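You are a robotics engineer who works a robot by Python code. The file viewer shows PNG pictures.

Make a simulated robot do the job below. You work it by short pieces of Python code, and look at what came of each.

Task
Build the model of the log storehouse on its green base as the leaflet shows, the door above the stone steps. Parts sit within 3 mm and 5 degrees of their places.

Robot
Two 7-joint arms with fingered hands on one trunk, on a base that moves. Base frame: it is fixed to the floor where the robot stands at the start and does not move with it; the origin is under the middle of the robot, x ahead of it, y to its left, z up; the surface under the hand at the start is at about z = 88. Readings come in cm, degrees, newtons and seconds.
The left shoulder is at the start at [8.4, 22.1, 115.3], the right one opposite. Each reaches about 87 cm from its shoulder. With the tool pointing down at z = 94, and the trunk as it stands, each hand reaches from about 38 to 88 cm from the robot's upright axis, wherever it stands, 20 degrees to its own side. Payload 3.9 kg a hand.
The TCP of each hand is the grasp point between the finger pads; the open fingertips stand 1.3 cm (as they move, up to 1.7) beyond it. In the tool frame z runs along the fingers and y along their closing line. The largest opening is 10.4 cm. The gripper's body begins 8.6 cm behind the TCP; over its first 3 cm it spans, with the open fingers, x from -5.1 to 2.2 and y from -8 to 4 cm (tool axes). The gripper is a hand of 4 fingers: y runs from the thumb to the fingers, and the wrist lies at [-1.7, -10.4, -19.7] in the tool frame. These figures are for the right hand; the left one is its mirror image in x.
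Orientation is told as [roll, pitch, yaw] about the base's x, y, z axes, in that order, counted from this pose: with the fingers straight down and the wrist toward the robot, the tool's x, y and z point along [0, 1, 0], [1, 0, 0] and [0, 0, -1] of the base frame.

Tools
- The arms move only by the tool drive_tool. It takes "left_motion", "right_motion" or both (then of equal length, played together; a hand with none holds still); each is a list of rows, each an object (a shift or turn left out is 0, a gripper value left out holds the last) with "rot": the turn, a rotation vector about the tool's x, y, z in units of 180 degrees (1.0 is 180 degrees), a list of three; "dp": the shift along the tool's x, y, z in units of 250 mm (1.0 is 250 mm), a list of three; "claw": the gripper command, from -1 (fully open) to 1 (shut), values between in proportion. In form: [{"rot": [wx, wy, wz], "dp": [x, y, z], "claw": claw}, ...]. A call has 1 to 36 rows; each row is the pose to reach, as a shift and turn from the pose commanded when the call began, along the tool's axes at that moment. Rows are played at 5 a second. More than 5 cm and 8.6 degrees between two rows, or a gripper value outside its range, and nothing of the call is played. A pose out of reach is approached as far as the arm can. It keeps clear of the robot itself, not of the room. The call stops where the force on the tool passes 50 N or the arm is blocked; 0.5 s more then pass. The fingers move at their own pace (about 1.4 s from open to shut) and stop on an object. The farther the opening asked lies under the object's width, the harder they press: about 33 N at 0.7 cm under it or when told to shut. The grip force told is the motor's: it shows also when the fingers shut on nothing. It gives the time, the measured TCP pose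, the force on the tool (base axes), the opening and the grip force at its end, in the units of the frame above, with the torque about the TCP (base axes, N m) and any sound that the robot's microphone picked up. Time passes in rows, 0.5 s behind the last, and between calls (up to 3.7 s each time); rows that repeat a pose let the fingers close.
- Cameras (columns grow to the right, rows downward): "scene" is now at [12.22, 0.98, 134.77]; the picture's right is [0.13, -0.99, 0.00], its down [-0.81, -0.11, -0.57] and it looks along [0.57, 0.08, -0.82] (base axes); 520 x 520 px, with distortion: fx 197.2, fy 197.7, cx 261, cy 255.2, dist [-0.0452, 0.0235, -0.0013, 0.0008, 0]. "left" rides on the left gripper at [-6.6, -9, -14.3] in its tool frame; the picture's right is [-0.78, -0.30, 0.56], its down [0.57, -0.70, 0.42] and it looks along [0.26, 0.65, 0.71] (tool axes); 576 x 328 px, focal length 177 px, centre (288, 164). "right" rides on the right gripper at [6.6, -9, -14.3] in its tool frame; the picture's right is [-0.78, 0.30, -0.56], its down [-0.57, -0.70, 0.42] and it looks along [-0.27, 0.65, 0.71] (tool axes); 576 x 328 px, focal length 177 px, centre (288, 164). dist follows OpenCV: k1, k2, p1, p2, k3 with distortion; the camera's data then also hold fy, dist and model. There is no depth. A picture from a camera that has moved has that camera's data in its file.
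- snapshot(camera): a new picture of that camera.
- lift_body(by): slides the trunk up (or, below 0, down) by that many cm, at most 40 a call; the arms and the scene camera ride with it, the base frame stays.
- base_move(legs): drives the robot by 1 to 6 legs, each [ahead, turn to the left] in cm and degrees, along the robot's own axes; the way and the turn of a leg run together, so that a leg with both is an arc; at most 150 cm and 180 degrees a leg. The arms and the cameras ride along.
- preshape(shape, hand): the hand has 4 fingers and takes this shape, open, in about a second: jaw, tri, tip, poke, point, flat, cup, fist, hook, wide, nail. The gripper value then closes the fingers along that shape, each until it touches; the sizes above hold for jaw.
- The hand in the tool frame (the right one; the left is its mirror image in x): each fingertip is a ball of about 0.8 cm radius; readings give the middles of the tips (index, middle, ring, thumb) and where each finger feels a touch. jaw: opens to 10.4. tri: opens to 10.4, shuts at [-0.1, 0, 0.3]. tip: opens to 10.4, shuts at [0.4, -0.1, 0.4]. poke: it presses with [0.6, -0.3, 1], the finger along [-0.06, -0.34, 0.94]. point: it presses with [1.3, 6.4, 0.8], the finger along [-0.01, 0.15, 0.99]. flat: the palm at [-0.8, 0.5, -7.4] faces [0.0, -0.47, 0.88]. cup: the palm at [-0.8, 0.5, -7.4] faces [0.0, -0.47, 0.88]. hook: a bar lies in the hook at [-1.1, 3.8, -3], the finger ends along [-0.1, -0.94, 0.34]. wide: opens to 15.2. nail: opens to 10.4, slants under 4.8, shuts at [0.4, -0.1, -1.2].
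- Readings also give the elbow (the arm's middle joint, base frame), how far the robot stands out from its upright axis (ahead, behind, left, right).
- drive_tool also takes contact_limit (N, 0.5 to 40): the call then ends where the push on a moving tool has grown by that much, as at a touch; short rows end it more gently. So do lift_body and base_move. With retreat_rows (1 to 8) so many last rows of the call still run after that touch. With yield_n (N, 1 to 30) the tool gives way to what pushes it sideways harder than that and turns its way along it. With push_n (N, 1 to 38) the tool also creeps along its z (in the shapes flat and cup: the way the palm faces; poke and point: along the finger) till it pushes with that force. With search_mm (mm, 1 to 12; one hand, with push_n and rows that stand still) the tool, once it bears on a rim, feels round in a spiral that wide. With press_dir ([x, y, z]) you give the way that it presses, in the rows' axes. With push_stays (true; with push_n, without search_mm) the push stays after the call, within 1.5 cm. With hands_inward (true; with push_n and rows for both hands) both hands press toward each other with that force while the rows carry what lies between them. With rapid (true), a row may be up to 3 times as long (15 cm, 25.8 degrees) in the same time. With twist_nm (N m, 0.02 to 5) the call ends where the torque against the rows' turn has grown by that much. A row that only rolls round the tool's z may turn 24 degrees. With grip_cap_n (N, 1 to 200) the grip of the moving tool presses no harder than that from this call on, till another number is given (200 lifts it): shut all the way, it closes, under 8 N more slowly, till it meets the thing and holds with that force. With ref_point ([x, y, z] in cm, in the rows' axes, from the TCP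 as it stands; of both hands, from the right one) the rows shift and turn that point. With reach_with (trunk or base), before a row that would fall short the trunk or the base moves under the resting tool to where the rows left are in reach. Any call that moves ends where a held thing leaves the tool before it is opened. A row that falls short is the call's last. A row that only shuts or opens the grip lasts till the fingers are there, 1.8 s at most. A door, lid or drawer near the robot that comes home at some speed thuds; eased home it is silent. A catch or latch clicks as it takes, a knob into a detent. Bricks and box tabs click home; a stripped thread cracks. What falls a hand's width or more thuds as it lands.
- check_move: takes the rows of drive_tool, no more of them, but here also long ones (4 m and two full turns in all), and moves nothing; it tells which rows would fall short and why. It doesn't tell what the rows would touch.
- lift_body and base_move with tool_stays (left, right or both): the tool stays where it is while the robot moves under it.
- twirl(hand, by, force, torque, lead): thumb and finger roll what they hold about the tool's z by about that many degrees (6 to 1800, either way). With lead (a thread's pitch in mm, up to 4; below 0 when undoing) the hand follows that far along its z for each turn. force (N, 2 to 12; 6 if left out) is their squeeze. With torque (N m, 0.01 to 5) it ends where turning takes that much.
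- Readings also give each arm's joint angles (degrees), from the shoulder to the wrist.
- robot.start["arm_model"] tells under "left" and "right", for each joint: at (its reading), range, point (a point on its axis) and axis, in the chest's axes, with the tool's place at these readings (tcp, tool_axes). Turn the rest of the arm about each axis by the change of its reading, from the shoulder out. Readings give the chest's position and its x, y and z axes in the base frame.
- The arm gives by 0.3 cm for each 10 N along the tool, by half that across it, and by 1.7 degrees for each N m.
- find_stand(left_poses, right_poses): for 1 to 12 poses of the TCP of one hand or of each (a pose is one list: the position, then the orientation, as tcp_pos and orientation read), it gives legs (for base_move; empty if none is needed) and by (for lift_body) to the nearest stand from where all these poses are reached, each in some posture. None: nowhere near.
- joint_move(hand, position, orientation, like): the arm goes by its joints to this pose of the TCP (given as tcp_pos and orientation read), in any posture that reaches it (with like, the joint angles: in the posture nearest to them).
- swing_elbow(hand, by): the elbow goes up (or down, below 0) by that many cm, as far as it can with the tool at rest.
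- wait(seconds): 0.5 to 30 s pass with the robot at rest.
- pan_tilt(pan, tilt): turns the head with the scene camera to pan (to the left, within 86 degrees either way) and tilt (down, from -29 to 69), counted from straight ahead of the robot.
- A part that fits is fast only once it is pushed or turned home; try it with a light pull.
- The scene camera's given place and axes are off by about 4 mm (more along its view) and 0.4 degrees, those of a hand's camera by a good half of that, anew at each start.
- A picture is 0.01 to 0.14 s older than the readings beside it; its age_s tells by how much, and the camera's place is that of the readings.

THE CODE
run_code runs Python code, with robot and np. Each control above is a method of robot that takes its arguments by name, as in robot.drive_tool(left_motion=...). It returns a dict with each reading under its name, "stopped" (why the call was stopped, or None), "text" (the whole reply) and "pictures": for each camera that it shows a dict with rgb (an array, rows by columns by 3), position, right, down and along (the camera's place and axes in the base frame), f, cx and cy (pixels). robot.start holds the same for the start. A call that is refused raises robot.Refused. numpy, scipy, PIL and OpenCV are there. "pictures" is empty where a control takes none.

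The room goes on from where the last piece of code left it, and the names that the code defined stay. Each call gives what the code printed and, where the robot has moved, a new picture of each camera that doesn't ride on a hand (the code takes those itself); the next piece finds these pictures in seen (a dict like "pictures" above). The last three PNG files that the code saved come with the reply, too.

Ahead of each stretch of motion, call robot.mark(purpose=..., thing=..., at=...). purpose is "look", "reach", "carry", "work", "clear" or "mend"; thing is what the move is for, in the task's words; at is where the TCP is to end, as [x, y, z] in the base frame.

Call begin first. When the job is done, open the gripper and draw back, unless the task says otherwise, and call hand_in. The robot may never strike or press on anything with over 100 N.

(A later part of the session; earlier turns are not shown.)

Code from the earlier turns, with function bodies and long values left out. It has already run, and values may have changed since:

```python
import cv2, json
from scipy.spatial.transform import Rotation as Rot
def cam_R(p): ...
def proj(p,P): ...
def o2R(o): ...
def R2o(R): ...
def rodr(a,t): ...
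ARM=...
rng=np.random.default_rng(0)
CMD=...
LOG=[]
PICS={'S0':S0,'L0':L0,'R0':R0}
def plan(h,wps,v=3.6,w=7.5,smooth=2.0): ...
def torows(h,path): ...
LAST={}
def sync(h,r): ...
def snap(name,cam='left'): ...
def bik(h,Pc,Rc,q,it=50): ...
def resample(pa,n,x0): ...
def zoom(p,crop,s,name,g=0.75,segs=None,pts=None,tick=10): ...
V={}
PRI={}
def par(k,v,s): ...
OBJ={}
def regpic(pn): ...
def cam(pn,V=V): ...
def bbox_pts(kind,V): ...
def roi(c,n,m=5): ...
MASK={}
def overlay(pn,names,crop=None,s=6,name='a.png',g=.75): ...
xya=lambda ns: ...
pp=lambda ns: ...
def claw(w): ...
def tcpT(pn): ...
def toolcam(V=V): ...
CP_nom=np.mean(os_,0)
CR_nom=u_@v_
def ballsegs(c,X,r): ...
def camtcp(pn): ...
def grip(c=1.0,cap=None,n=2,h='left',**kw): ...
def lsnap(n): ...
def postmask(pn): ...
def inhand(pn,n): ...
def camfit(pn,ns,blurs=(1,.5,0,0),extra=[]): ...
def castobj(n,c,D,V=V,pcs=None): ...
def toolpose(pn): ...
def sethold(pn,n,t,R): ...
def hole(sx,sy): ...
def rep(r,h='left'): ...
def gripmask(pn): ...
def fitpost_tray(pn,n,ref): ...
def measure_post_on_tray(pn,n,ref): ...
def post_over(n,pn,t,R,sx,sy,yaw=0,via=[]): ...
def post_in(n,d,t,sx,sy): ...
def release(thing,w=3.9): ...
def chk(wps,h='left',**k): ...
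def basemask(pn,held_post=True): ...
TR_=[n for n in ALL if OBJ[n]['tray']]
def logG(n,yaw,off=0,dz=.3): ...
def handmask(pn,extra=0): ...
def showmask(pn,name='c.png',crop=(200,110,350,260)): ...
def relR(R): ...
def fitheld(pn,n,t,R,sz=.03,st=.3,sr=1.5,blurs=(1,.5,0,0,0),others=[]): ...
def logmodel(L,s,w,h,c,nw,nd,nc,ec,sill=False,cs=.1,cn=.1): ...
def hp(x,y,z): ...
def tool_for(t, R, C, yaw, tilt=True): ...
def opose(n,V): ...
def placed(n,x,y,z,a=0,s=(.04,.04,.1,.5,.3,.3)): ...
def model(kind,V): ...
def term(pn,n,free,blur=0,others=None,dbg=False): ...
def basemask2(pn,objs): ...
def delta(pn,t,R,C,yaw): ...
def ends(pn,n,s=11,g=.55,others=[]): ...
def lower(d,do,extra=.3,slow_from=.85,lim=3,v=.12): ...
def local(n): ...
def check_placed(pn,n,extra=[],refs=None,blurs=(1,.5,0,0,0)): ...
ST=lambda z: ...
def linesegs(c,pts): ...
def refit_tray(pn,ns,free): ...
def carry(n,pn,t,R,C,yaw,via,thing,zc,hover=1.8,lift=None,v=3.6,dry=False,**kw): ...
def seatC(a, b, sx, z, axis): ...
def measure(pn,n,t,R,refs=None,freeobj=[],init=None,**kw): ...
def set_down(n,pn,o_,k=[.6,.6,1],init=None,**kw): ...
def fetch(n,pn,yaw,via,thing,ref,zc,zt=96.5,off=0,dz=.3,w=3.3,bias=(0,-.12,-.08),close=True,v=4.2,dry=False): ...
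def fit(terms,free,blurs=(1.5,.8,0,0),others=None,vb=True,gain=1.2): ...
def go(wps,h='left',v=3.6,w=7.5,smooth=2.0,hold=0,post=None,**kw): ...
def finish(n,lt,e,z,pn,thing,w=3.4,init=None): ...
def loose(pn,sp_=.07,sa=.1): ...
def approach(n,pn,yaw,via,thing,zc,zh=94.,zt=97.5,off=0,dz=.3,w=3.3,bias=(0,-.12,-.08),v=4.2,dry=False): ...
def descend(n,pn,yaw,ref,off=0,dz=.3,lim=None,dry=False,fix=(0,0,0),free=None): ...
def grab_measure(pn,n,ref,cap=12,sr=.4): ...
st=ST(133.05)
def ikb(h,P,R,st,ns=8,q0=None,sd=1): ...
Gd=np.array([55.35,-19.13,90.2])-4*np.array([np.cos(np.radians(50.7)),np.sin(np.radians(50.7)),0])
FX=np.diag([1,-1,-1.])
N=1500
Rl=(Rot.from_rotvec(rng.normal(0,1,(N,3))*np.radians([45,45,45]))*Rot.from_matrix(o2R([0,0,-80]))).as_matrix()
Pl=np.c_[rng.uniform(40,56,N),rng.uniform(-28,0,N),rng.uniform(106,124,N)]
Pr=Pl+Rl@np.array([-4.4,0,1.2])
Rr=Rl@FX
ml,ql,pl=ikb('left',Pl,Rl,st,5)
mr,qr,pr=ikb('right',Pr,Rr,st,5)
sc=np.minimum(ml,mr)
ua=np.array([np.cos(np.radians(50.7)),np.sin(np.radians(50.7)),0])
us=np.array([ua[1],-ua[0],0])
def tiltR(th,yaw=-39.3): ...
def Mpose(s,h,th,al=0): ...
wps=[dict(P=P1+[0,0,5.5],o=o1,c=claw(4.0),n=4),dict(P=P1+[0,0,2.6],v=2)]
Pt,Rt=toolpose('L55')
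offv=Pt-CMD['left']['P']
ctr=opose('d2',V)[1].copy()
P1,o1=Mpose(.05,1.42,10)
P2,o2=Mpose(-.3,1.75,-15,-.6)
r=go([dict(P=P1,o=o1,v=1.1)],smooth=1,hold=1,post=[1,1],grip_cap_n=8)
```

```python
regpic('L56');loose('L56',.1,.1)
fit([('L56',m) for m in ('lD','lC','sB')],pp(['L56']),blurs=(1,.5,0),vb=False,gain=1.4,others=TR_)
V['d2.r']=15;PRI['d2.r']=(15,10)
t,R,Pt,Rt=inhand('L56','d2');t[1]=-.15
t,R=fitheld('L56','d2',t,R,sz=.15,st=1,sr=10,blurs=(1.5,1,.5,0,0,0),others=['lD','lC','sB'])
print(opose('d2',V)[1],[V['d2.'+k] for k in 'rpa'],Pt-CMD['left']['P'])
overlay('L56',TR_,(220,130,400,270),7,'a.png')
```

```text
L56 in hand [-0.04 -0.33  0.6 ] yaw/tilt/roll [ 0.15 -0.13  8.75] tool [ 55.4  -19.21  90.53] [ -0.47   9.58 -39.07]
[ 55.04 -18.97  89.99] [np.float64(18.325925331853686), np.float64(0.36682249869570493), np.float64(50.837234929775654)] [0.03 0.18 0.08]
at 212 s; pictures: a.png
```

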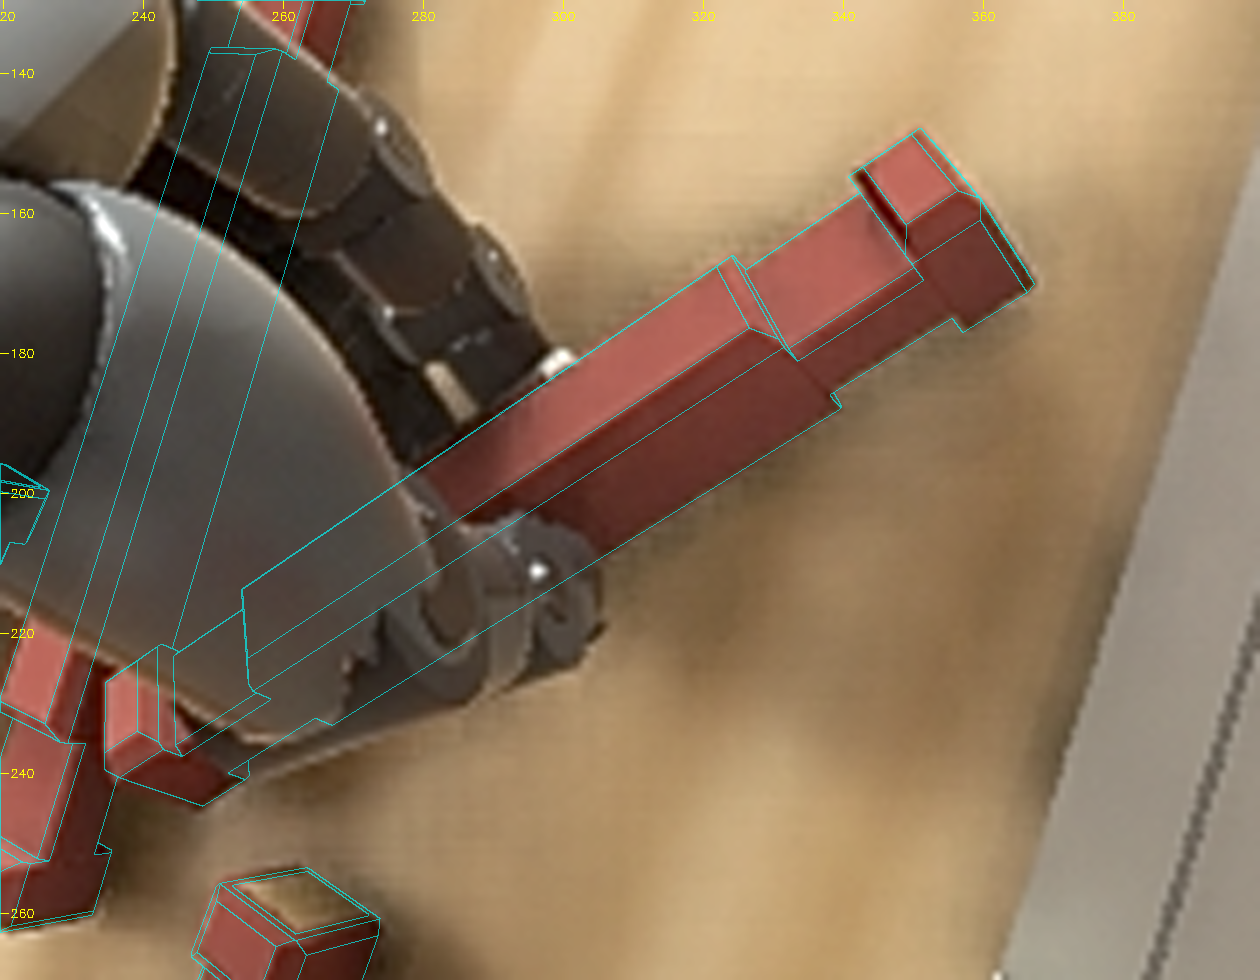

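```python
CMD['right'].update(P=np.array(LAST['r']['right_tcp_pos'],float),o=np.array(LAST['r']['right_orientation'],float));print(CMD['right'],LAST['r']['right_tcp_pos'])
SPH=np.array([(.85,1.8,.35,.9),(-1.1,1.8,.35,.9),(0,-1.9,.3,.9),(0,3.5,-2.5,2.1),(-1,4,-6,3),(-3,0,-6,1.6),(0,-3.7,-2.5,1.7),(0,-5,-6,2.5),(-1.4,0,-10,4.3),(-1.4,-4,-11,4.3),(-1.5,-7,-15,4.5),(-1.7,-10.4,-19.7,5.5),(6.6,-9,-14.3,3)])
def sph(h,x):
    S=SPH[:,:3]*([-1,1,1] if h=='left' else 1);return x[:3]+S@o2R(x[3:6]).T
g=np.mgrid[29.7:47.5:1,-36.5:-15.5:1].reshape(2,-1).T;ROOFP=np.c_[g,np.minimum(98.2,98.2-(np.abs(g[:,0]-38.5)-1)*1.0)]
def gabp(n):
    R_,t_=opose(n,V);x=np.linspace(-7.5,7.5,16);return t_+np.c_[x,0*x,6.3-np.abs(x)*.65]@R_.T
g=np.mgrid[0:1.01:.04,22:63:1.5].reshape(2,-1).T;LEAFP=np.c_[52.3+13.5*g[:,0],g[:,1],89+27*g[:,0]]
def clear(h,path,obs=None):
    obs=obs or dict(roof=ROOFP,gab=np.r_[gabp('g1'),gabp('g2')],leaf=LEAFP);out={}
    for k,Q in obs.items():
        d=np.array([(np.linalg.norm(sph(h,x)[:,None]-Q,axis=2).min(1)-SPH[:,3]) for x in path]);i,j=np.unravel_index(d.argmin(),d.shape);out[k]=(round(d.min(),1),int(i),int(j))
    return out
def hh(pl,pr):
    d=np.array([np.linalg.norm(sph('left',a)[:,None]-sph('right',b),axis=2)-SPH[:,3][:,None]-SPH[:,3] for a,b in zip(pl,pr)]);return round(d.min(),1),np.unravel_index(d.argmin(),d.shape)
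def plan2(wl,wr,**k):
    pa={h:plan(h,w,**k) for h,w in(('left',wl),('right',wr))};n=max(len(p) for p in pa.values())
    return {h:resample(p,n,np.r_[CMD[h]['P'],CMD[h]['o'],CMD[h]['c']]) for h,p in pa.items()}
def chk2(pa):
    n=len(pa['left']);i=np.linspace(0,n-1,min(n,36)).round().astype(int)
    return robot.check_move(**{h+'_motion':torows(h,p[i]) for h,p in pa.items()})['text']
def go2(pa,hold=1,**kw):
    pa={h:np.r_[p,np.repeat(p[-1:],hold,0)] for h,p in pa.items()};n=len(pa['left'])
    for i in np.array_split(np.arange(n),int(np.ceil(n/36))):
        r=robot.drive_tool(**{h+'_motion':torows(h,p[i]) for h,p in pa.items()},**kw);bad=bool(r['stopped'])
        for h,p in pa.items():
            x=p[i][-1];CMD[h].update(P=x[:3].copy(),o=x[3:6].copy(),c=float(x[6]))
            if r['stopped'] or np.linalg.norm(r[h+'_tcp_pos']-x[:3])>.8:print('!! OFF',h,r['text'][-500:]);sync(h,r);bad=True
            LOG.append((h,CMD[h]['P'].copy(),CMD[h]['o'].copy(),{k:v for k,v in r.items() if k!='pictures'}))
        if bad:break
    rep(r,'left');rep(r,'right');return r
oH=np.array([0,-55,-115.]);RH=o2R(oH);PH=np.array([46,-10,114.]);PHr=PH+RH@[-4.4,0,1.2];oHr=np.array([0,125,-115.])
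print(np.abs(o2R(oHr)-RH@FX).max(),PHr)
PW=PH-11*RH[:,2]
Cn=opose('d2',V)[1]-.6*ua;Cn[2]=89.82;Gr=Cn-3.9*ua+[0,0,.5]
wl=[dict(P=CMD['left']['P']+[0,0,5],v=3),dict(P=[55,-6,104],o=[0,-15,-65]),dict(P=PW,o=oH,c=claw(4.4))]
wr=[dict(P=[18,-48,126],c=claw(8)),dict(P=[38,-35,113],c=claw(5)),dict(P=Gr+[0,0,11],o=[0,0,-39.3],c=claw(3.4)),dict(P=Gr+[0,0,3.2],v=2.5)]
pa=plan2(wl,wr,v=3.8);print(len(pa['left']),clear('left',pa['left']),clear('right',pa['right']),hh(pa['left'],pa['right']));print(chk2(pa))
wr2=[dict(P=Gr),dict(P=Gr+[0,0,7],v=2.5),dict(P=[50,-18,108],o=[0,50,-70]),dict(P=PHr,o=oHr)]
p2=plan('right',wr+wr2);print(clear('right',p2),hh([pa['left'][-1]]*len(p2),p2));print(chk(wr+wr2,'right'))
print(chk(wl+[dict(P=PH)]))
```

```text
{'P': array([  9.97, -52.21, 132.89]), 'o': array([ -0.1,   0. , -36. ]), 'c': -1.0} [9.97, -52.21, 132.89]
1.1102230246251565e-16 [ 41.6   -9.03 113.31]
22 {'roof': (np.float64(5.3), 0, 6), 'gab': (np.float64(6.5), 0, 6), 'leaf': (np.float64(4.3), 21, 11)} {'roof': (np.float64(3.7), 21, 2), 'gab': (np.float64(8.0), 21, 6), 'leaf': (np.float64(32.4), 21, 12)} (np.float64(4.3), (np.int64(17), np.int64(0), np.int64(12)))
every row is in reach
left fingertips at the last pose, as now bent (base frame): [[48.5, -2.2, 121.1], [50.2, -2.9, 121.2], [54.5, 1.8, 122.9], [50.0, -0.9, 118.7]]
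right fingertips at the last pose, as now bent (base frame): [[57.5, -25.1, 93.4], [56.1, -26.9, 93.3], [54.6, -28.8, 93.7], [47.5, -18.5, 93.6]]
{'roof': (np.float64(2.8), 21, 6), 'gab': (np.float64(7.4), 21, 6), 'leaf': (np.float64(32.2), 21, 12)} (np.float64(6.8), (np.int64(17), np.int64(1), np.int64(12)))
36 rows: right hand would fall short: row 15, 16, 17, 18, 19, 20, 21, 23, 24, 25, 26, 27, 28, 29, 30, 31, 32, 33, 34, 35, 36 (row 15: the arm would meet the other arm; short by 2.5 cm and 0.0 degrees; the last pose is in reach with the tru
OK
at 212 s; pictures: scene
```

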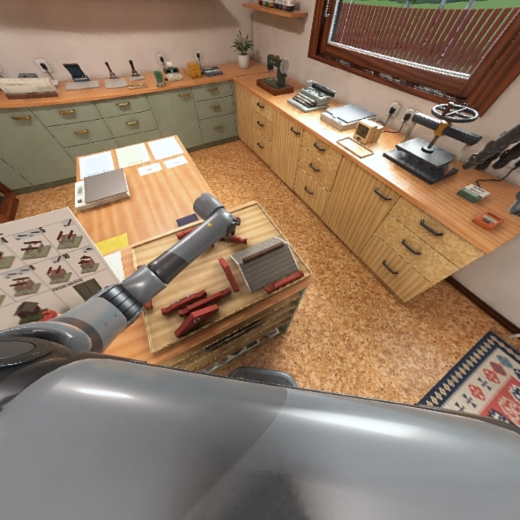

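```python
pl=pa['left'];pr=pa['right']
sv=dict(CMD['right']);CMD['right']=dict(P=pr[-1,:3].copy(),o=pr[-1,3:6].copy(),c=pr[-1,6]);wr2[0]['c']=.8;p2=plan('right',wr2);CMD['right']=sv
p3=resample(np.array([np.r_[PH,oH,claw(3.4)]]),4,pl[-1])
L=np.r_[pl[1::2],np.repeat(pl[-1:],len(p2[::-1][::2]),0),p3];Rr=np.r_[pr[1::2],p2[::-1][::2][::-1],np.repeat(p2[-1:],4,0)]
print(len(L),len(Rr));print(chk2({'left':L,'right':Rr}));print(hh(L,Rr))
```

```text
28 28
every row is in reach
left fingertips at the last pose, as now bent (base frame): [[44.7, -10.4, 114.8], [46.5, -11.1, 114.9], [50.7, -6.5, 116.6], [46.2, -9.1, 112.4]]
right fingertips at the last pose, as now bent (base frame): [[44.2, -6.1, 108.9], [42.2, -5.0, 108.8], [39.9, -4.3, 108.6], [40.1, -12.0, 118.5]]
(np.float64(1.8), (np.int64(27), np.int64(0), np.int64(2)))
at 212 s; pictures: scene
```

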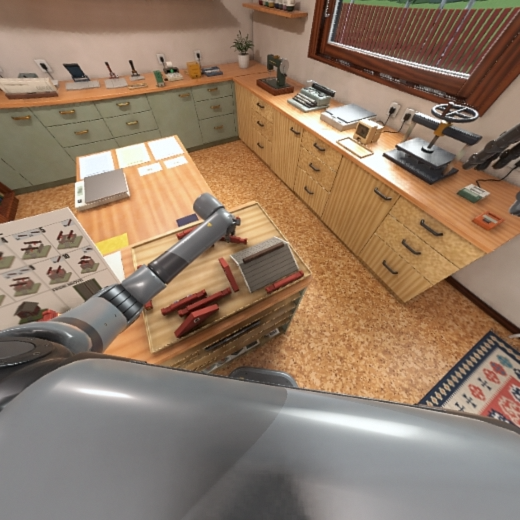

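```python
Pt,Rt=toolpose('L56');offv=Pt-CMD['left']['P']
R2_=tiltR(-5);Cn[2]=89.88;P2=Cn-R2_@t-offv;print(P2,CMD['left']['P'])
robot.mark(purpose='mend',thing='front log with the yellow lock',at=P2.tolist())
r=go([dict(P=P2+[0,0,.15],o=R2o(R2_),w=5),dict(P=P2,n=1)],smooth=1)
r=go([dict(c=claw(3.6),n=1)],smooth=0)
lsnap('L57');loose('L57',.1,.1)
OBJ['d2']['tray']=True
for k,v,s in zip('xyzrpa',(Cn[0],Cn[1],0,0,0,50.8),(.5,.5,.01,.01,.01,3)):par('d2.'+k,v,s)
fit([('L57',m) for m in ('lD','lC','sB','d2')],pp(['L57'])+xya(['d2']),blurs=(1.5,1,.5,0,0),vb=False,gain=1.4,others=TR_)
print(opose('d2',V)[1],V['d2.a']);overlay('L57',TR_,(220,130,400,270),7,'a.png')
```

```text
[ 54.88 -19.76  90.43] [ 55.38 -19.38  90.45]
t 213.0 | P [54.79, -19.7, 90.44] [0.1, -5.0, -39.1] | cmd [ 54.88 -19.76  90.43] [ -0.   -5.  -39.3] | F [0.6, -0.1, 0.2] T [-0.01, 0.01, 0.01] w 1.64 gf 7.9 q [16, 30, -32, 94, 9, -55, 39] chest 133.15
    left_touch [[-0.8, 0.78, 0.3], [1.19, 0.65, 0.32], None, [0.03, -1.06, 0.24]]
t 214.4 | P [54.84, -19.69, 90.46] [0.1, -4.9, -39.1] | cmd [ 54.88 -19.76  90.43] [ -0.   -5.  -39.3] | F [-0.03, -0.01, 0.11] T [0.01, 0.01, 0.0] w 3.66 gf 0.1 q [16, 30, -32, 94, 9, -55, 39] chest 133.15
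  camtcp [ 54.98 -19.73  90.6 ] [ -0.01  -5.01 -39.1 ] minus cmd [0.1  0.03 0.17]
[ 54.67 -19.51  89.82] 50.89007777576096
at 214 s; pictures: scene, a.png
```

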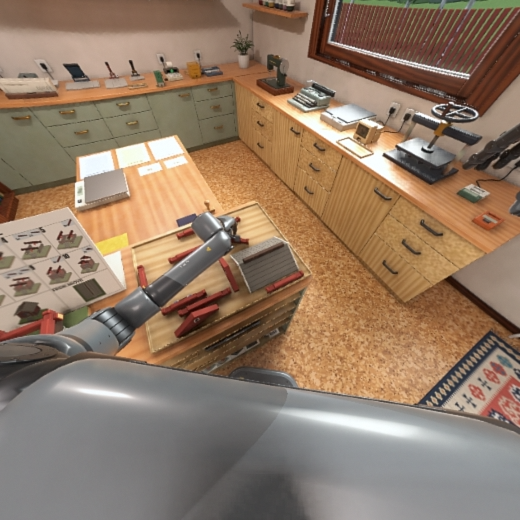

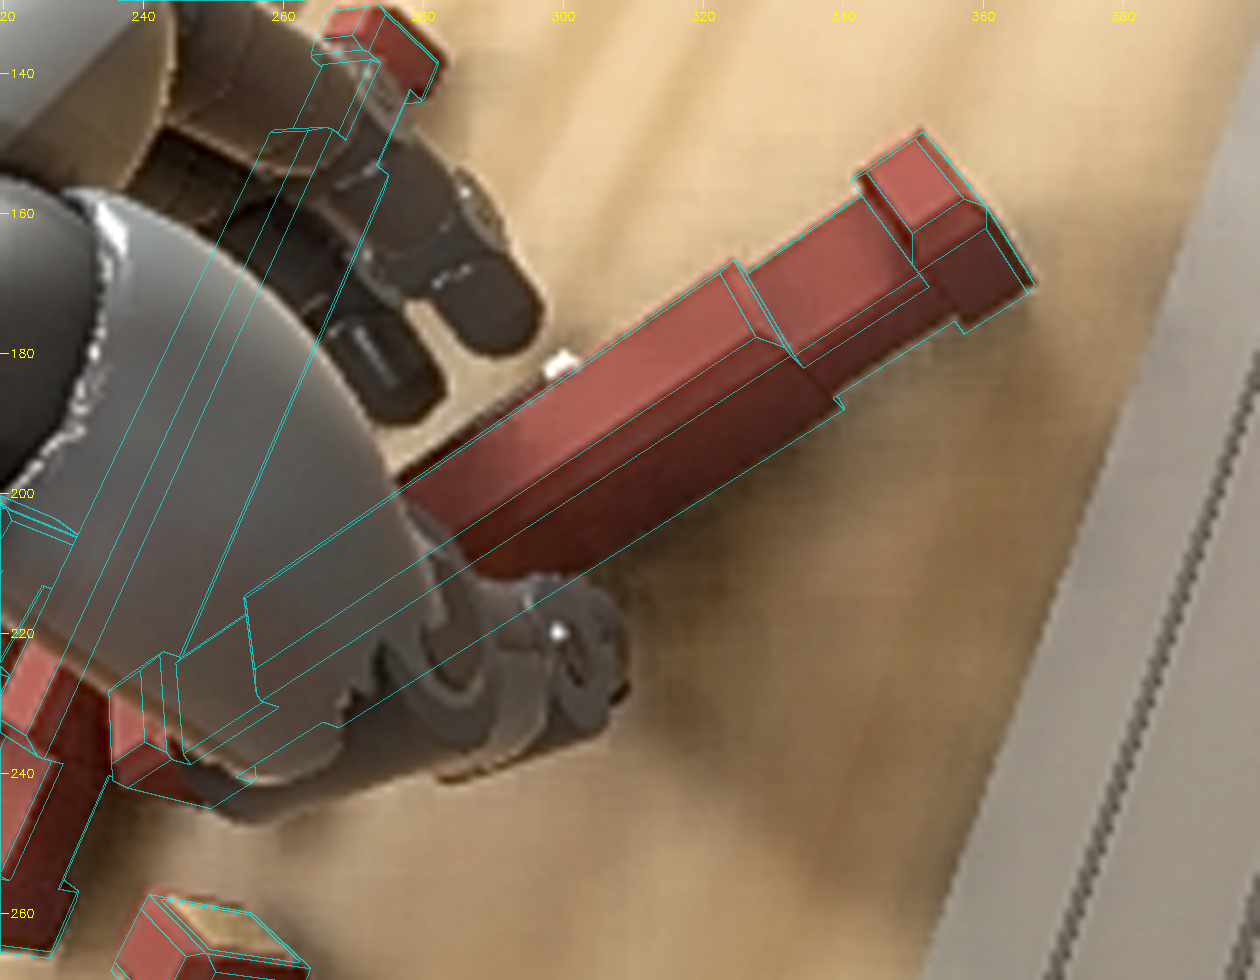

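```python
ua=np.array([np.cos(np.radians(V['d2.a'])),np.sin(np.radians(V['d2.a'])),0]);Cn=opose('d2',V)[1];Gr=Cn-3.6*ua+[0,0,.35];yr=V['d2.a']-90+1
robot.mark(purpose='mend',thing='front log with the yellow lock',at=Gr.tolist())
r=robot.preshape(shape='tri',hand='right');print(r['right_fingertips'],r['right_tcp_pos'],r['left_tcp_pos']);CMD['right']['c']=-1.
wl=[dict(P=CMD['left']['P']+[0,0,5],v=3),dict(P=[55,-6,104],o=[0,-15,-65]),dict(P=PW,o=oH,c=claw(4.4))]
wr=[dict(P=[18,-48,126],c=claw(8)),dict(P=[38,-35,113],c=claw(5)),dict(P=Gr+[0,0,11],o=[0,0,yr],c=claw(3.4)),dict(P=Gr+[0,0,3.4],v=2.5)]
pa=plan2(wl,wr,v=3.8);s=chk2(pa);print(s,hh(pa['left'],pa['right']))
if 'every row' in s:
    r=go2(pa);print(r['right_fingertips'],r['right_elbow'])
    snap('R4','right');regpic('R4');overlay('R4',TR_,(0,0,576,328),2,'a.png');lsnap('L58');overlay('L58',TR_,(0,0,576,328),2,'b.png')
```

```text
[[1.2, 5.91, 0.26], [-1.07, 6.06, 0.38], [-2.96, -0.68, -4.86], [0.02, -6.01, 0.12]] [9.97, -52.2, 132.89] [54.83, -19.69, 90.46]
every row is in reach
left fingertips at the last pose, as now bent (base frame): [[48.1, -2.8, 122.2], [49.9, -3.6, 122.2], [54.4, 1.6, 122.8], [50.2, -0.4, 117.9]]
right fingertips at the last pose, as now bent (base frame): [[57.8, -24.8, 93.4], [56.4, -26.7, 93.3], [50.0, -24.1, 98.5], [47.7, -18.4, 93.7]] (np.float64(4.4), (np.int64(17), np.int64(0), np.int64(12)))
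t 220.1 | P [49.6, -1.65, 120.24] [0.7, -55.2, -115.3] | cmd [ 49.81  -1.83 120.31] [   0.  -55. -115.] | F [0.0, -0.4, 1.1] T [0.02, 0.01, 0.0] w 4.39 gf 0.0 q [3, 52, 23, 96, 142, -87, -66] chest 133.12
t 220.1 | P [52.54, -22.14, 93.8] [0.1, 0.1, -38.1] | cmd [ 52.4  -22.31  93.57] [  0.    0.  -38.1] | F [-0.9, -0.2, -0.4] T [-0.02, -0.01, -0.01] w 3.5 gf 0.0 q [64, 0, -80, 58, 26, -68, 86] chest 133.12
[[0.85, 2.54, 0.41], [-1.15, 2.44, 0.35], [-2.99, -0.72, -5.44], [0.02, -2.61, 0.18]] [11.48, -30.41, 119.93]
  camtcp [ 49.71  -1.68 120.33] [   0.65  -55.18 -115.19] minus cmd [-0.1   0.15  0.02]
at 220 s; pictures: scene, a.png, b.png
```

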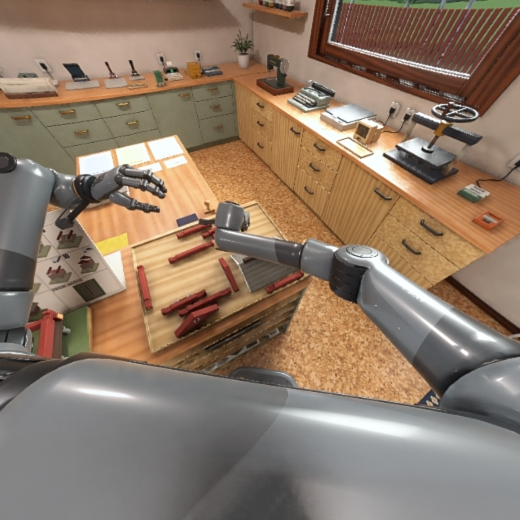

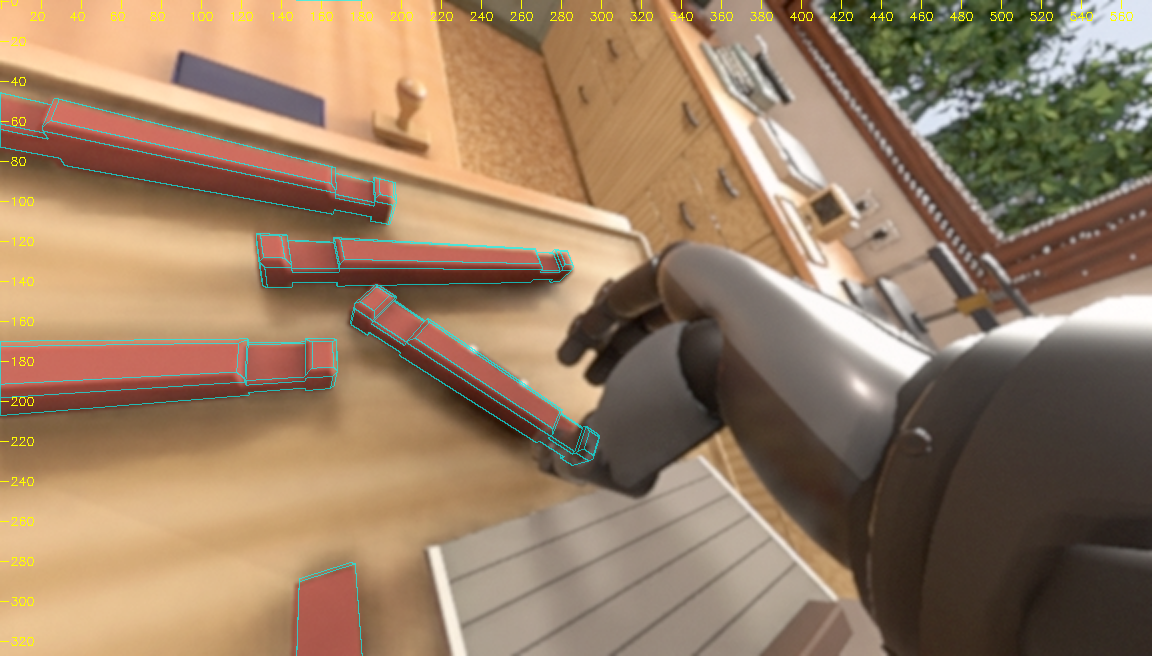

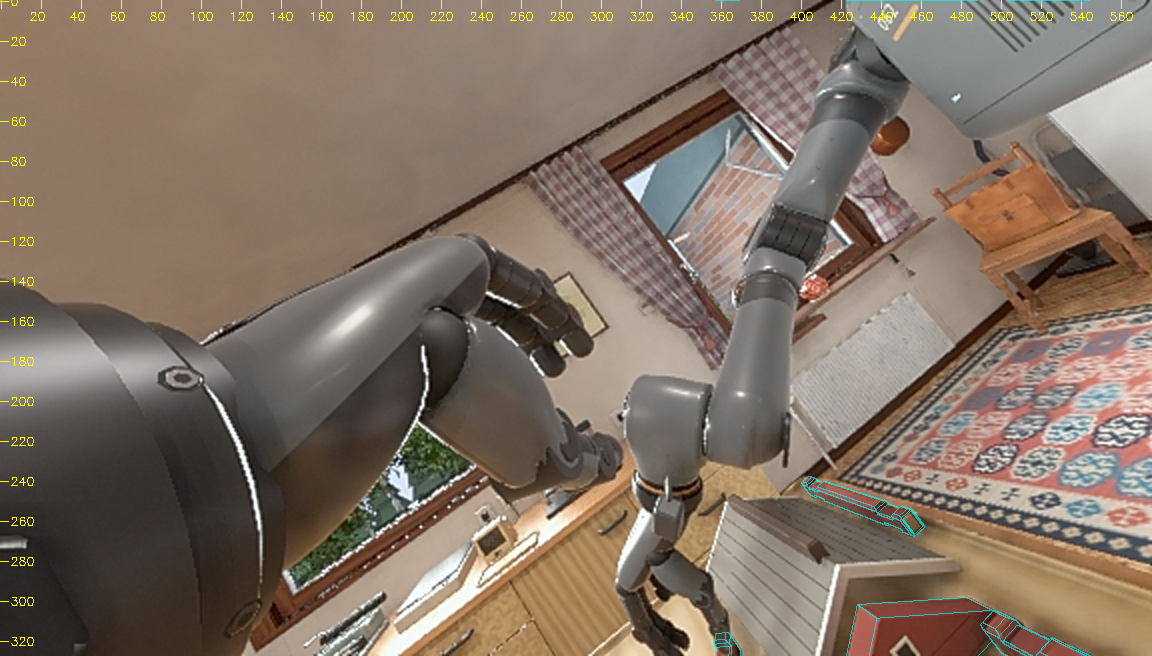

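```python
print(CP_nom,CR_nom,[round(V['right.%d'%i],3) for i in range(6)],[round(V['left.%d'%i],3) for i in range(6)])
CPr=CP_nom*[-1,1,1];CRr=CR_nom*[-1,1,1];CRr[0]*=-1;print(CRr)
def toolcamR():
    d=np.array([V['right.%d'%i] for i in range(6)]);A=Rot.from_rotvec(np.radians(d[3:])).as_matrix().T@CRr
    return dict(position=CPr+d[:3]@CRr,right=A[0],down=A[1],along=A[2],f=176.6+V['right.f'],cx=287.5,cy=163.5)
def toolposeR(pn):
    c=cam(pn);tc=toolcamR();Rt=cam_R(c).T@cam_R(tc);return c['position']-Rt@tc['position'],Rt
def maskR(pn):
    p=PICS[pn];sv=p['read'];p['read']={'left_fingertips':(np.array(sv['right_fingertips'])*[-1,1,1]).tolist()};m=handmask(pn,2);p['read']=sv
    MASK[pn]=cv2.dilate(np.ascontiguousarray(m[:,::-1]),np.ones((5,5),np.uint8))
maskR('R4');print(toolposeR('R4')[0],PICS['R4']['read']['right_tcp_pos'])
for i in range(6):PRI['R4.%d'%i]=(0,.2 if i<3 else .25)
fit([('R4',m) for m in ('lD','lC','sB','d2','g2')],pp(['R4'])+xya(['lD']),blurs=(1.5,1,.5,0,0),vb=False,gain=1.4,others=TR_)
Pt,Rt=toolposeR('R4');print([round(V[k],2) for k in pp(['R4'])],Pt,R2o(Rt),Pt-CMD['right']['P'],opose('lD',V)[1],V['lD.a'])
tips=np.array(PICS['R4']['read']['right_fingertips']);uv=proj(toolcamR(),tips)
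zoom(cam('R4'),(160,120,340,260),7,'a.png',pts=uv);overlay('R4',TR_,(160,120,340,260),7,'b.png')
tipsl=np.array(PICS['L58']['read']['left_fingertips']);zoom(cam('L58'),(236,120,416,260),7,'c.png',pts=proj(toolcam(),tipsl))
```

```text
[ -6.72  -9.12 -14.2 ] [[-0.78 -0.3   0.56]
 [ 0.57 -0.7   0.42]
 [ 0.27  0.65  0.71]] [np.float64(0.008), np.float64(0.01), np.float64(-0.089), np.float64(0.165), np.float64(0.01), np.float64(-0.066)] [np.float64(-0.133), np.float64(0.045), np.float64(0.067), np.float64(-0.081), np.float64(-0.107), np.float64(0.029)]
[[-0.78  0.3  -0.56]
 [-0.57 -0.7   0.42]
 [-0.27  0.65  0.71]]
[ 52.42 -22.33  93.95] [52.54, -22.14, 93.8]
[np.float64(0.06), np.float64(-0.03), np.float64(0.09), np.float64(-0.22), np.float64(0.02), np.float64(0.37)] [ 52.41 -22.41  93.9 ] [  0.26   0.11 -38.29] [ 0.01 -0.1   0.33] [ 62.42 -18.63  89.82] -83.03277623668401
at 220 s; pictures: a.png, b.png, c.png
```

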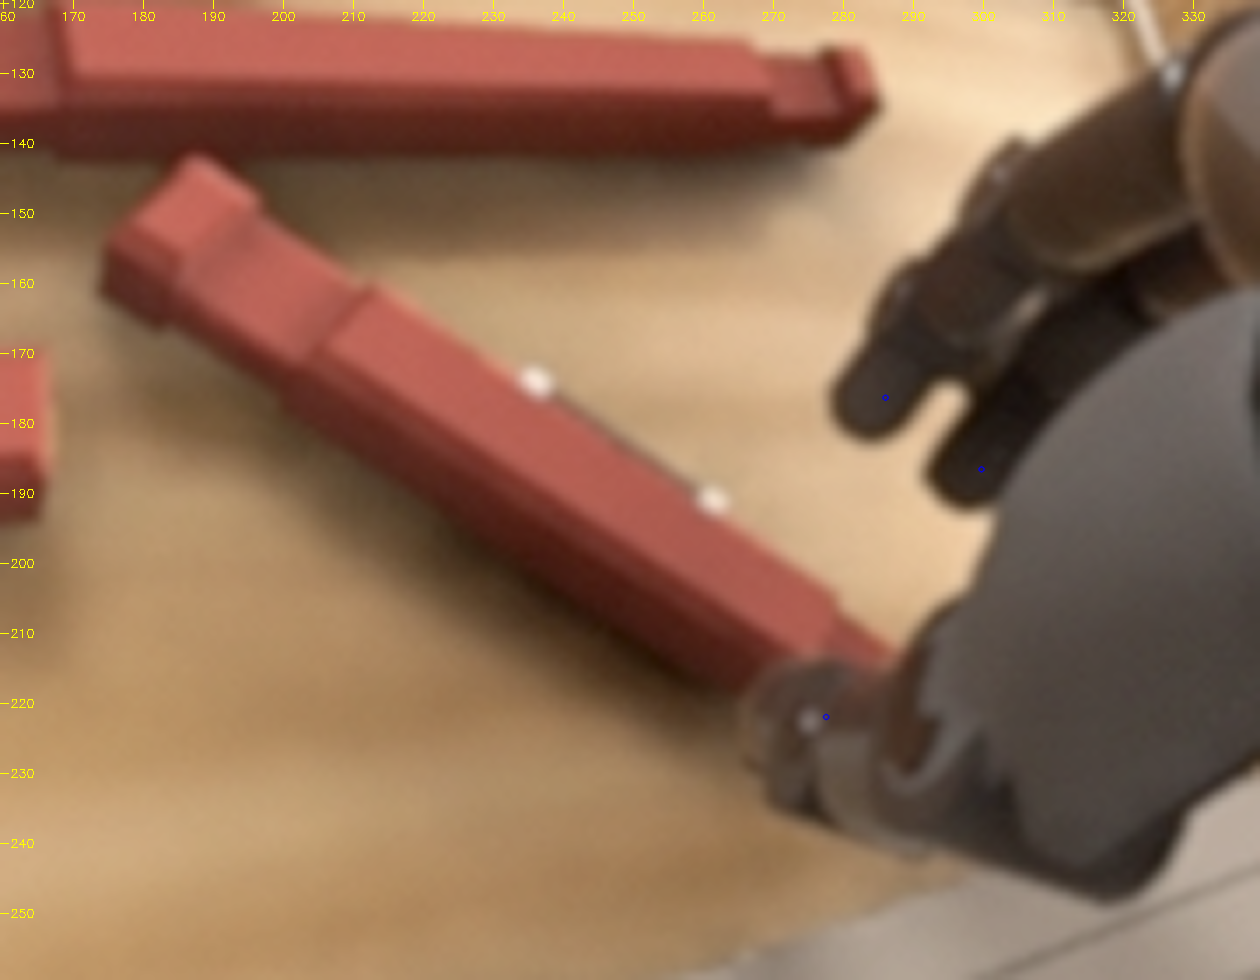

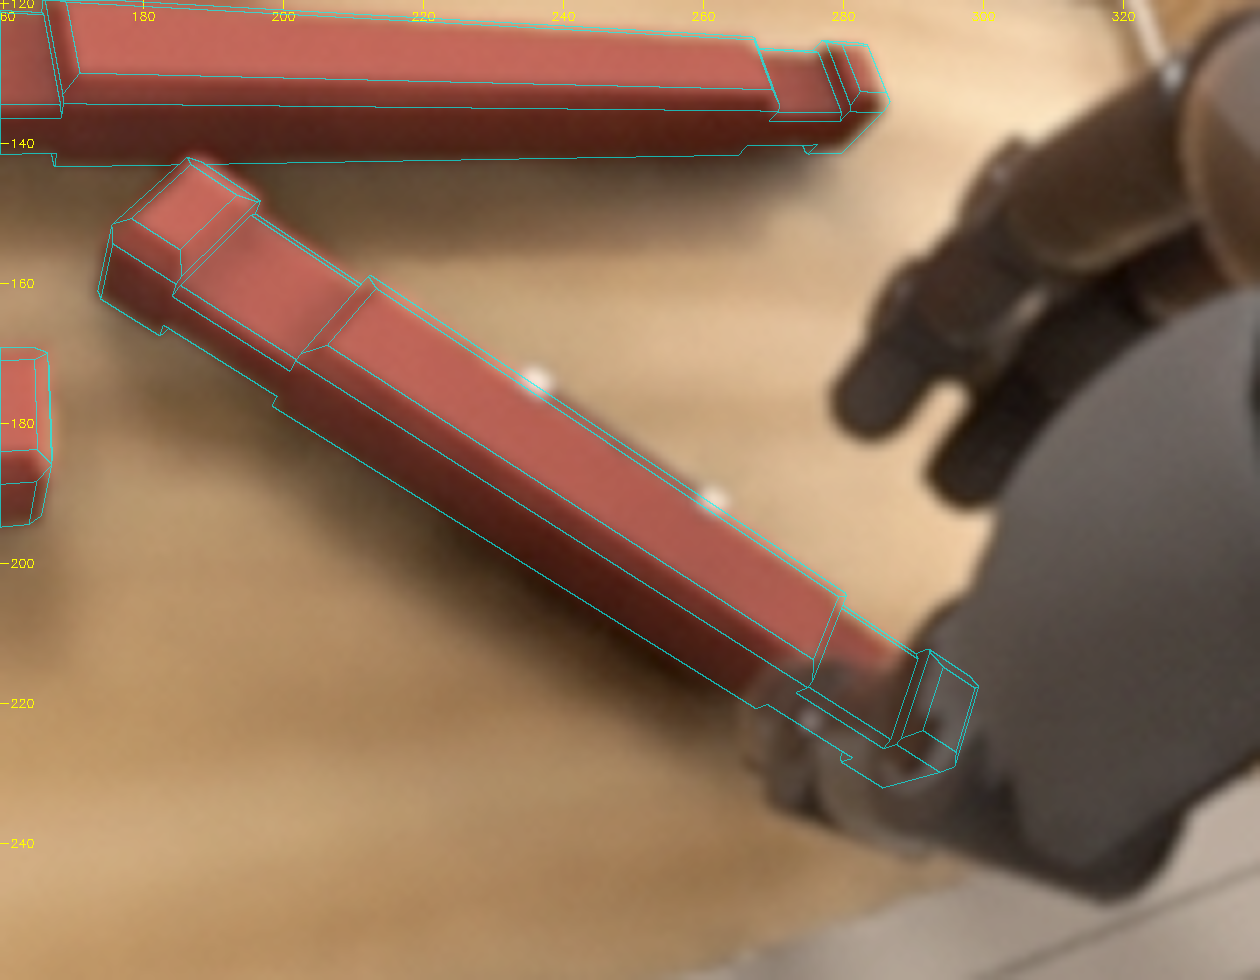

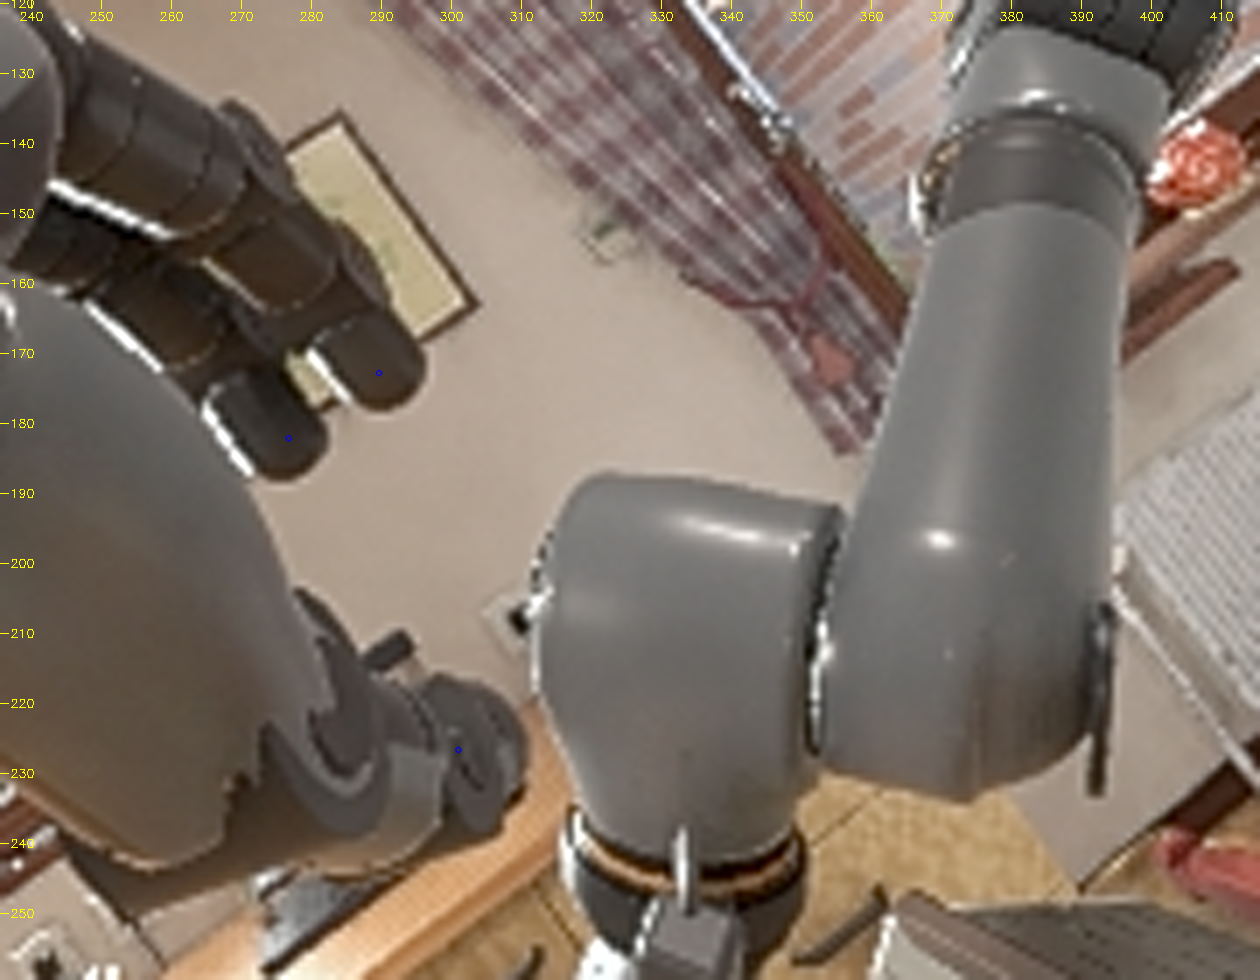

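```python
P=CMD['right']['P'].copy();P[:2]+=[-.03,-.05];P[2]=89.97
r=go([dict(P=P,v=1.3)],h='right',smooth=1,hold=1,post=[1,1],grip_cap_n=12);print(r['right_fingertips'],r['right_touch'])
snap('R5','right');regpic('R5');maskR('R5')
for i in range(6):PRI['R5.%d'%i]=(V['R4.%d'%i],.1 if i<3 else .15);V['R5.%d'%i]=V['R4.%d'%i]
fit([('R5',m) for m in ('lD','lC','sB','d2')],pp(['R5'])+xya(['d2']),blurs=(1.5,1,.5,0,0),vb=False,gain=1.4,others=TR_)
Pt,Rt=toolposeR('R5');R_,t_=opose('d2',V);tr,Rr_=Rt.T@(t_-Pt),Rt.T@R_;print(Pt,tr,relR(Rr_))
overlay('R5',TR_,(150,110,330,250),7,'b.png');lsnap('L59');zoom(cam('L59'),(280,170,500,328),6,'c.png')
```

```text
t 222.8 | P [52.59, -22.19, 90.05] [0.1, 0.0, -38.1] | cmd [ 52.37 -22.36  89.97] [  0.    0.  -38.1] | F [0.14, -0.17, 0.02] T [-0.02, 0.0, 0.0] w 1.22 gf 12.4 q [64, -2, -86, 51, 29, -62, 89] chest 133.17
    right_touch [[0.77, 0.84, 0.33], [-1.16, 0.78, 0.36], None, [0.06, -1.02, 0.3]]
[[0.8, 1.26, 0.42], [-1.17, 1.28, 0.4], [-3.03, -0.69, -5.72], [-0.03, -1.63, 0.27]] [[0.77, 0.84, 0.33], [-1.16, 0.78, 0.36], None, [0.06, -1.02, 0.3]]
[ 52.39 -22.45  90.32] [3.68 0.1  0.5 ] [-2.67  0.16 -0.04]
  camtcp [ 49.72  -1.66 120.33] [   0.59  -55.18 -115.09] minus cmd [-0.09  0.17  0.02]
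at 223 s; pictures: scene, b.png, c.png
```

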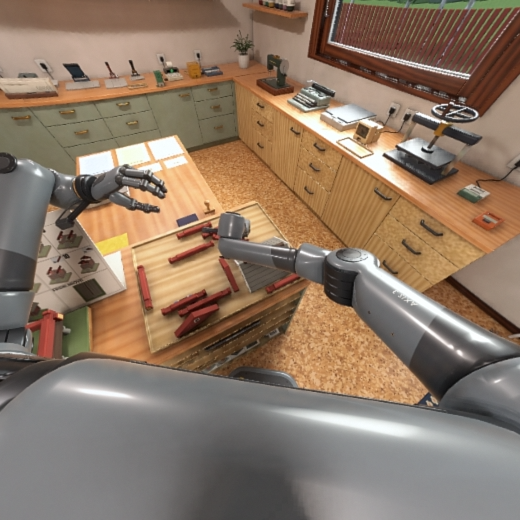

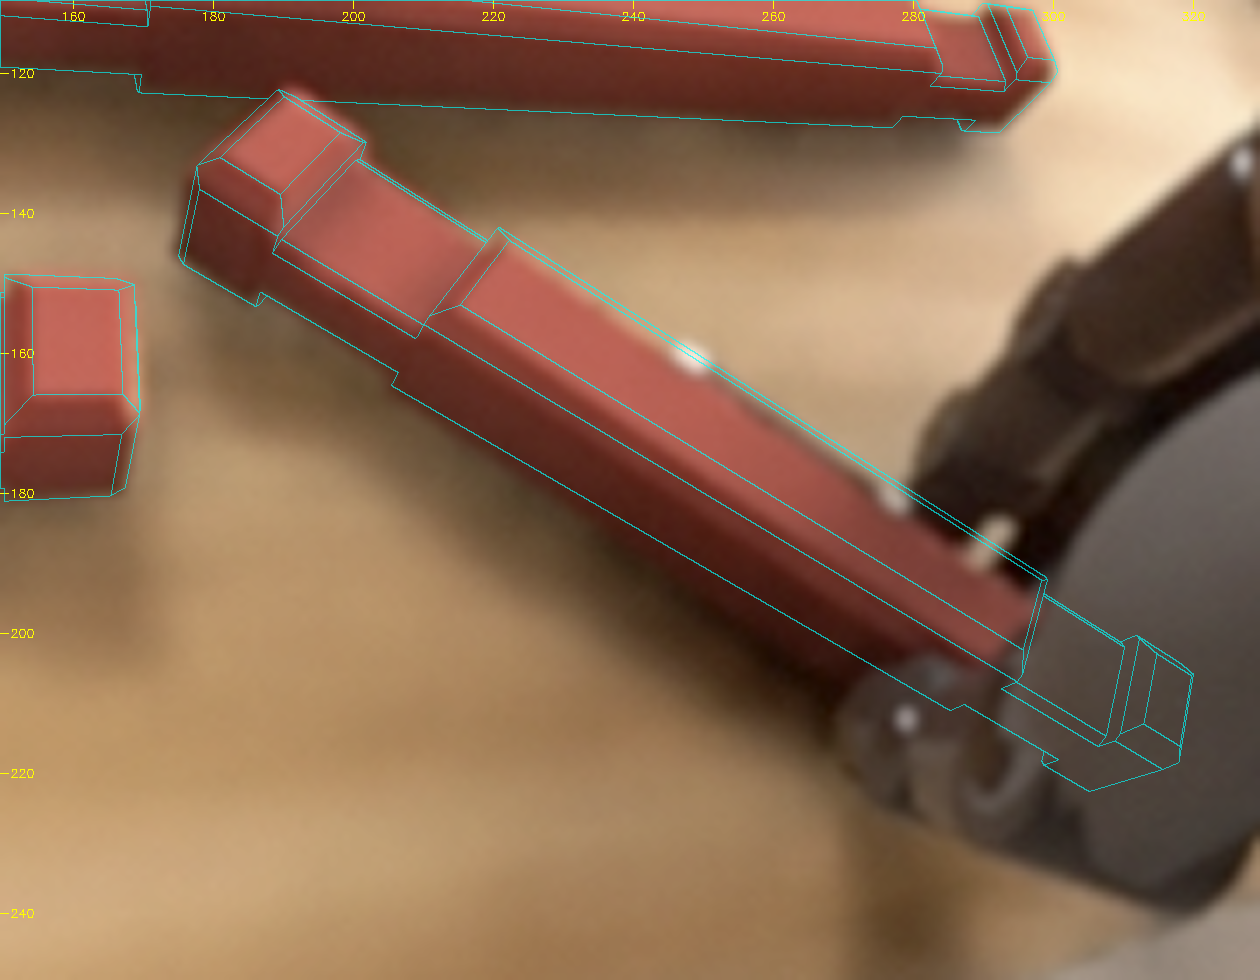

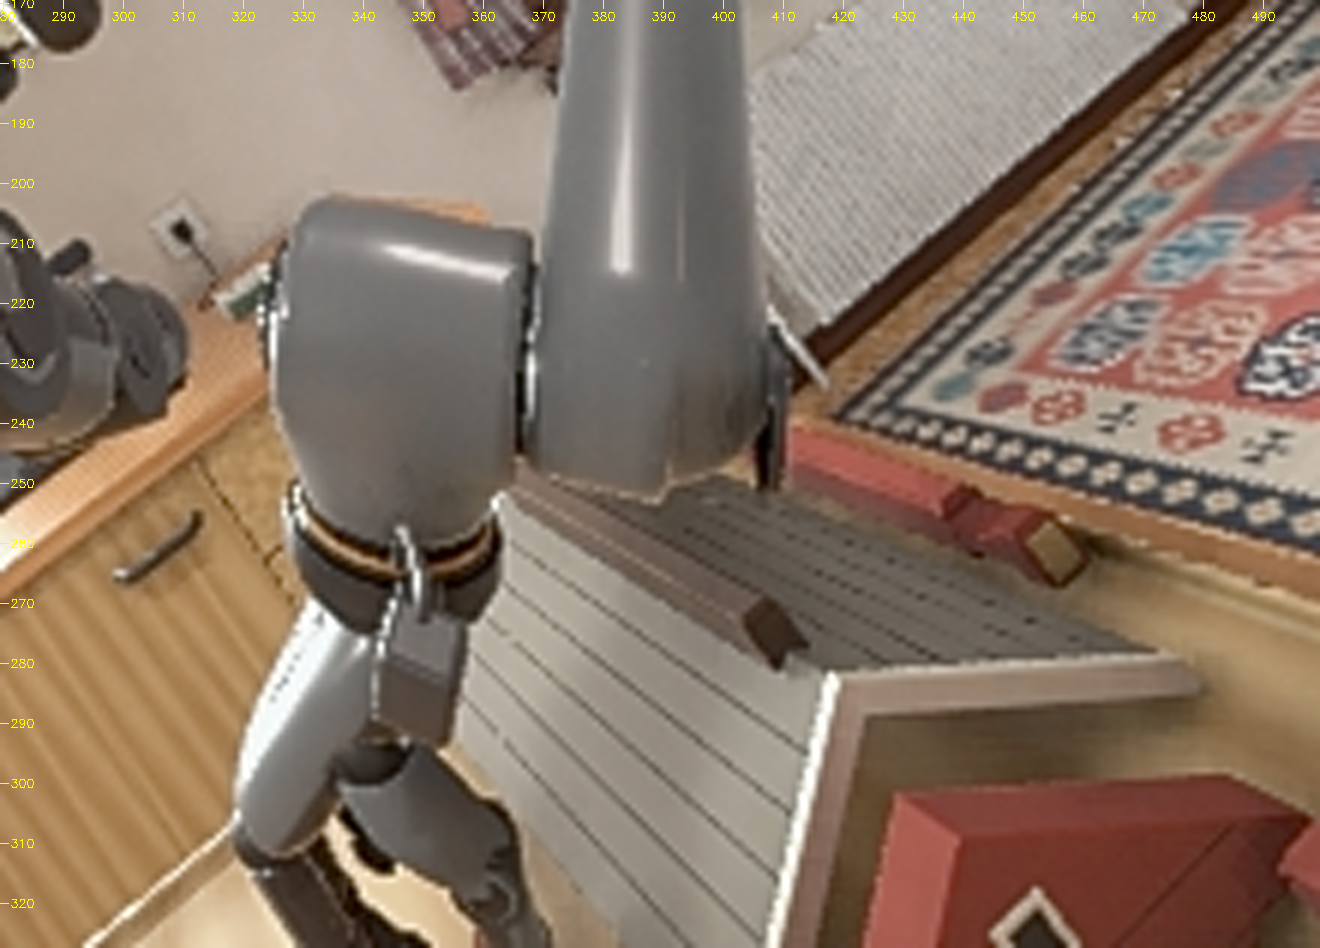

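```python
PH=np.array([46,-10,116.]);PHr=PH+RH@[-4.0,0,1.0];P0=CMD['right']['P'].copy()
wr2=[dict(P=P0+[0,0,8],v=2.5),dict(P=[49,-20,108],o=[0,45,-68],w=6.5),dict(P=PHr,o=oHr,w=6.5)]
p2=plan('right',wr2);xl=np.r_[CMD['left']['P'],CMD['left']['o']]
print(len(p2),clear('right',p2),hh([xl]*len(p2),p2))
LG=np.array([x[:3]+np.c_[np.linspace(-4,11.2,8),np.zeros(8),np.ones(8)*.5]@o2R(x[3:6]).T for x in p2]).reshape(-1,3)
print('log to left hand',(np.linalg.norm(LG[:,None]-sph('left',xl),axis=2)-SPH[:,3]).min(),'wrist z',np.array([sph('right',x)[11] for x in p2]).round(0)[::3].tolist())
s=chk(wr2,'right');print(s)
if s=='OK':
    robot.mark(purpose='mend',thing='front log with the yellow lock',at=PHr.tolist())
    r=go(wr2,h='right',hold=1);print(r['right_fingertips'],r['right_touch'])
    lsnap('L60');snap('R6','right');zoom(cam('L60'),(200,120,440,300),5,'a.png');zoom(cam('R6'),(130,90,370,270),5,'b.png')
```

```text
28 {'roof': (np.float64(1.8), 0, 6), 'gab': (np.float64(6.6), 0, 7), 'leaf': (np.float64(32.0), 0, 12)} (np.float64(7.0), (np.int64(5), np.int64(1), np.int64(12)))
log to left hand 9.112728343110277 wrist z [[43.0, -17.0, 110.0], [43.0, -17.0, 117.0], [47.0, -19.0, 123.0], [49.0, -23.0, 127.0], [50.0, -27.0, 129.0], [48.0, -31.0, 128.0], [45.0, -33.0, 125.0], [40.0, -33.0, 121.0], [34.0, -31.0, 116.0], [31.0, -28.0, 113.0]]
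OK
t 228.8 | P [41.96, -8.94, 115.67] [-179.9, 54.9, 65.2] | cmd [ 42.03  -9.05 115.43] [   0.  125. -115.] | F [-0.2, 0.4, -0.8] T [0.02, 0.01, 0.0] w 1.11 gf 12.2 q [26, 12, -36, 101, 99, -56, 118] chest 133.17
    right_touch [[0.78, 0.88, 0.4], [-1.13, 0.78, 0.42], None, [0.04, -0.96, 0.35]]
[[0.87, 1.22, 0.52], [-1.17, 1.28, 0.4], [-2.97, -0.46, -6.44], [-0.03, -1.63, 0.27]] [[0.78, 0.88, 0.4], [-1.13, 0.78, 0.42], None, [0.04, -0.96, 0.35]]
  camtcp [ 49.73  -1.68 120.32] [   0.58  -55.17 -115.09] minus cmd [-0.08  0.15  0.02]
at 229 s; pictures: scene, a.png, b.png
```

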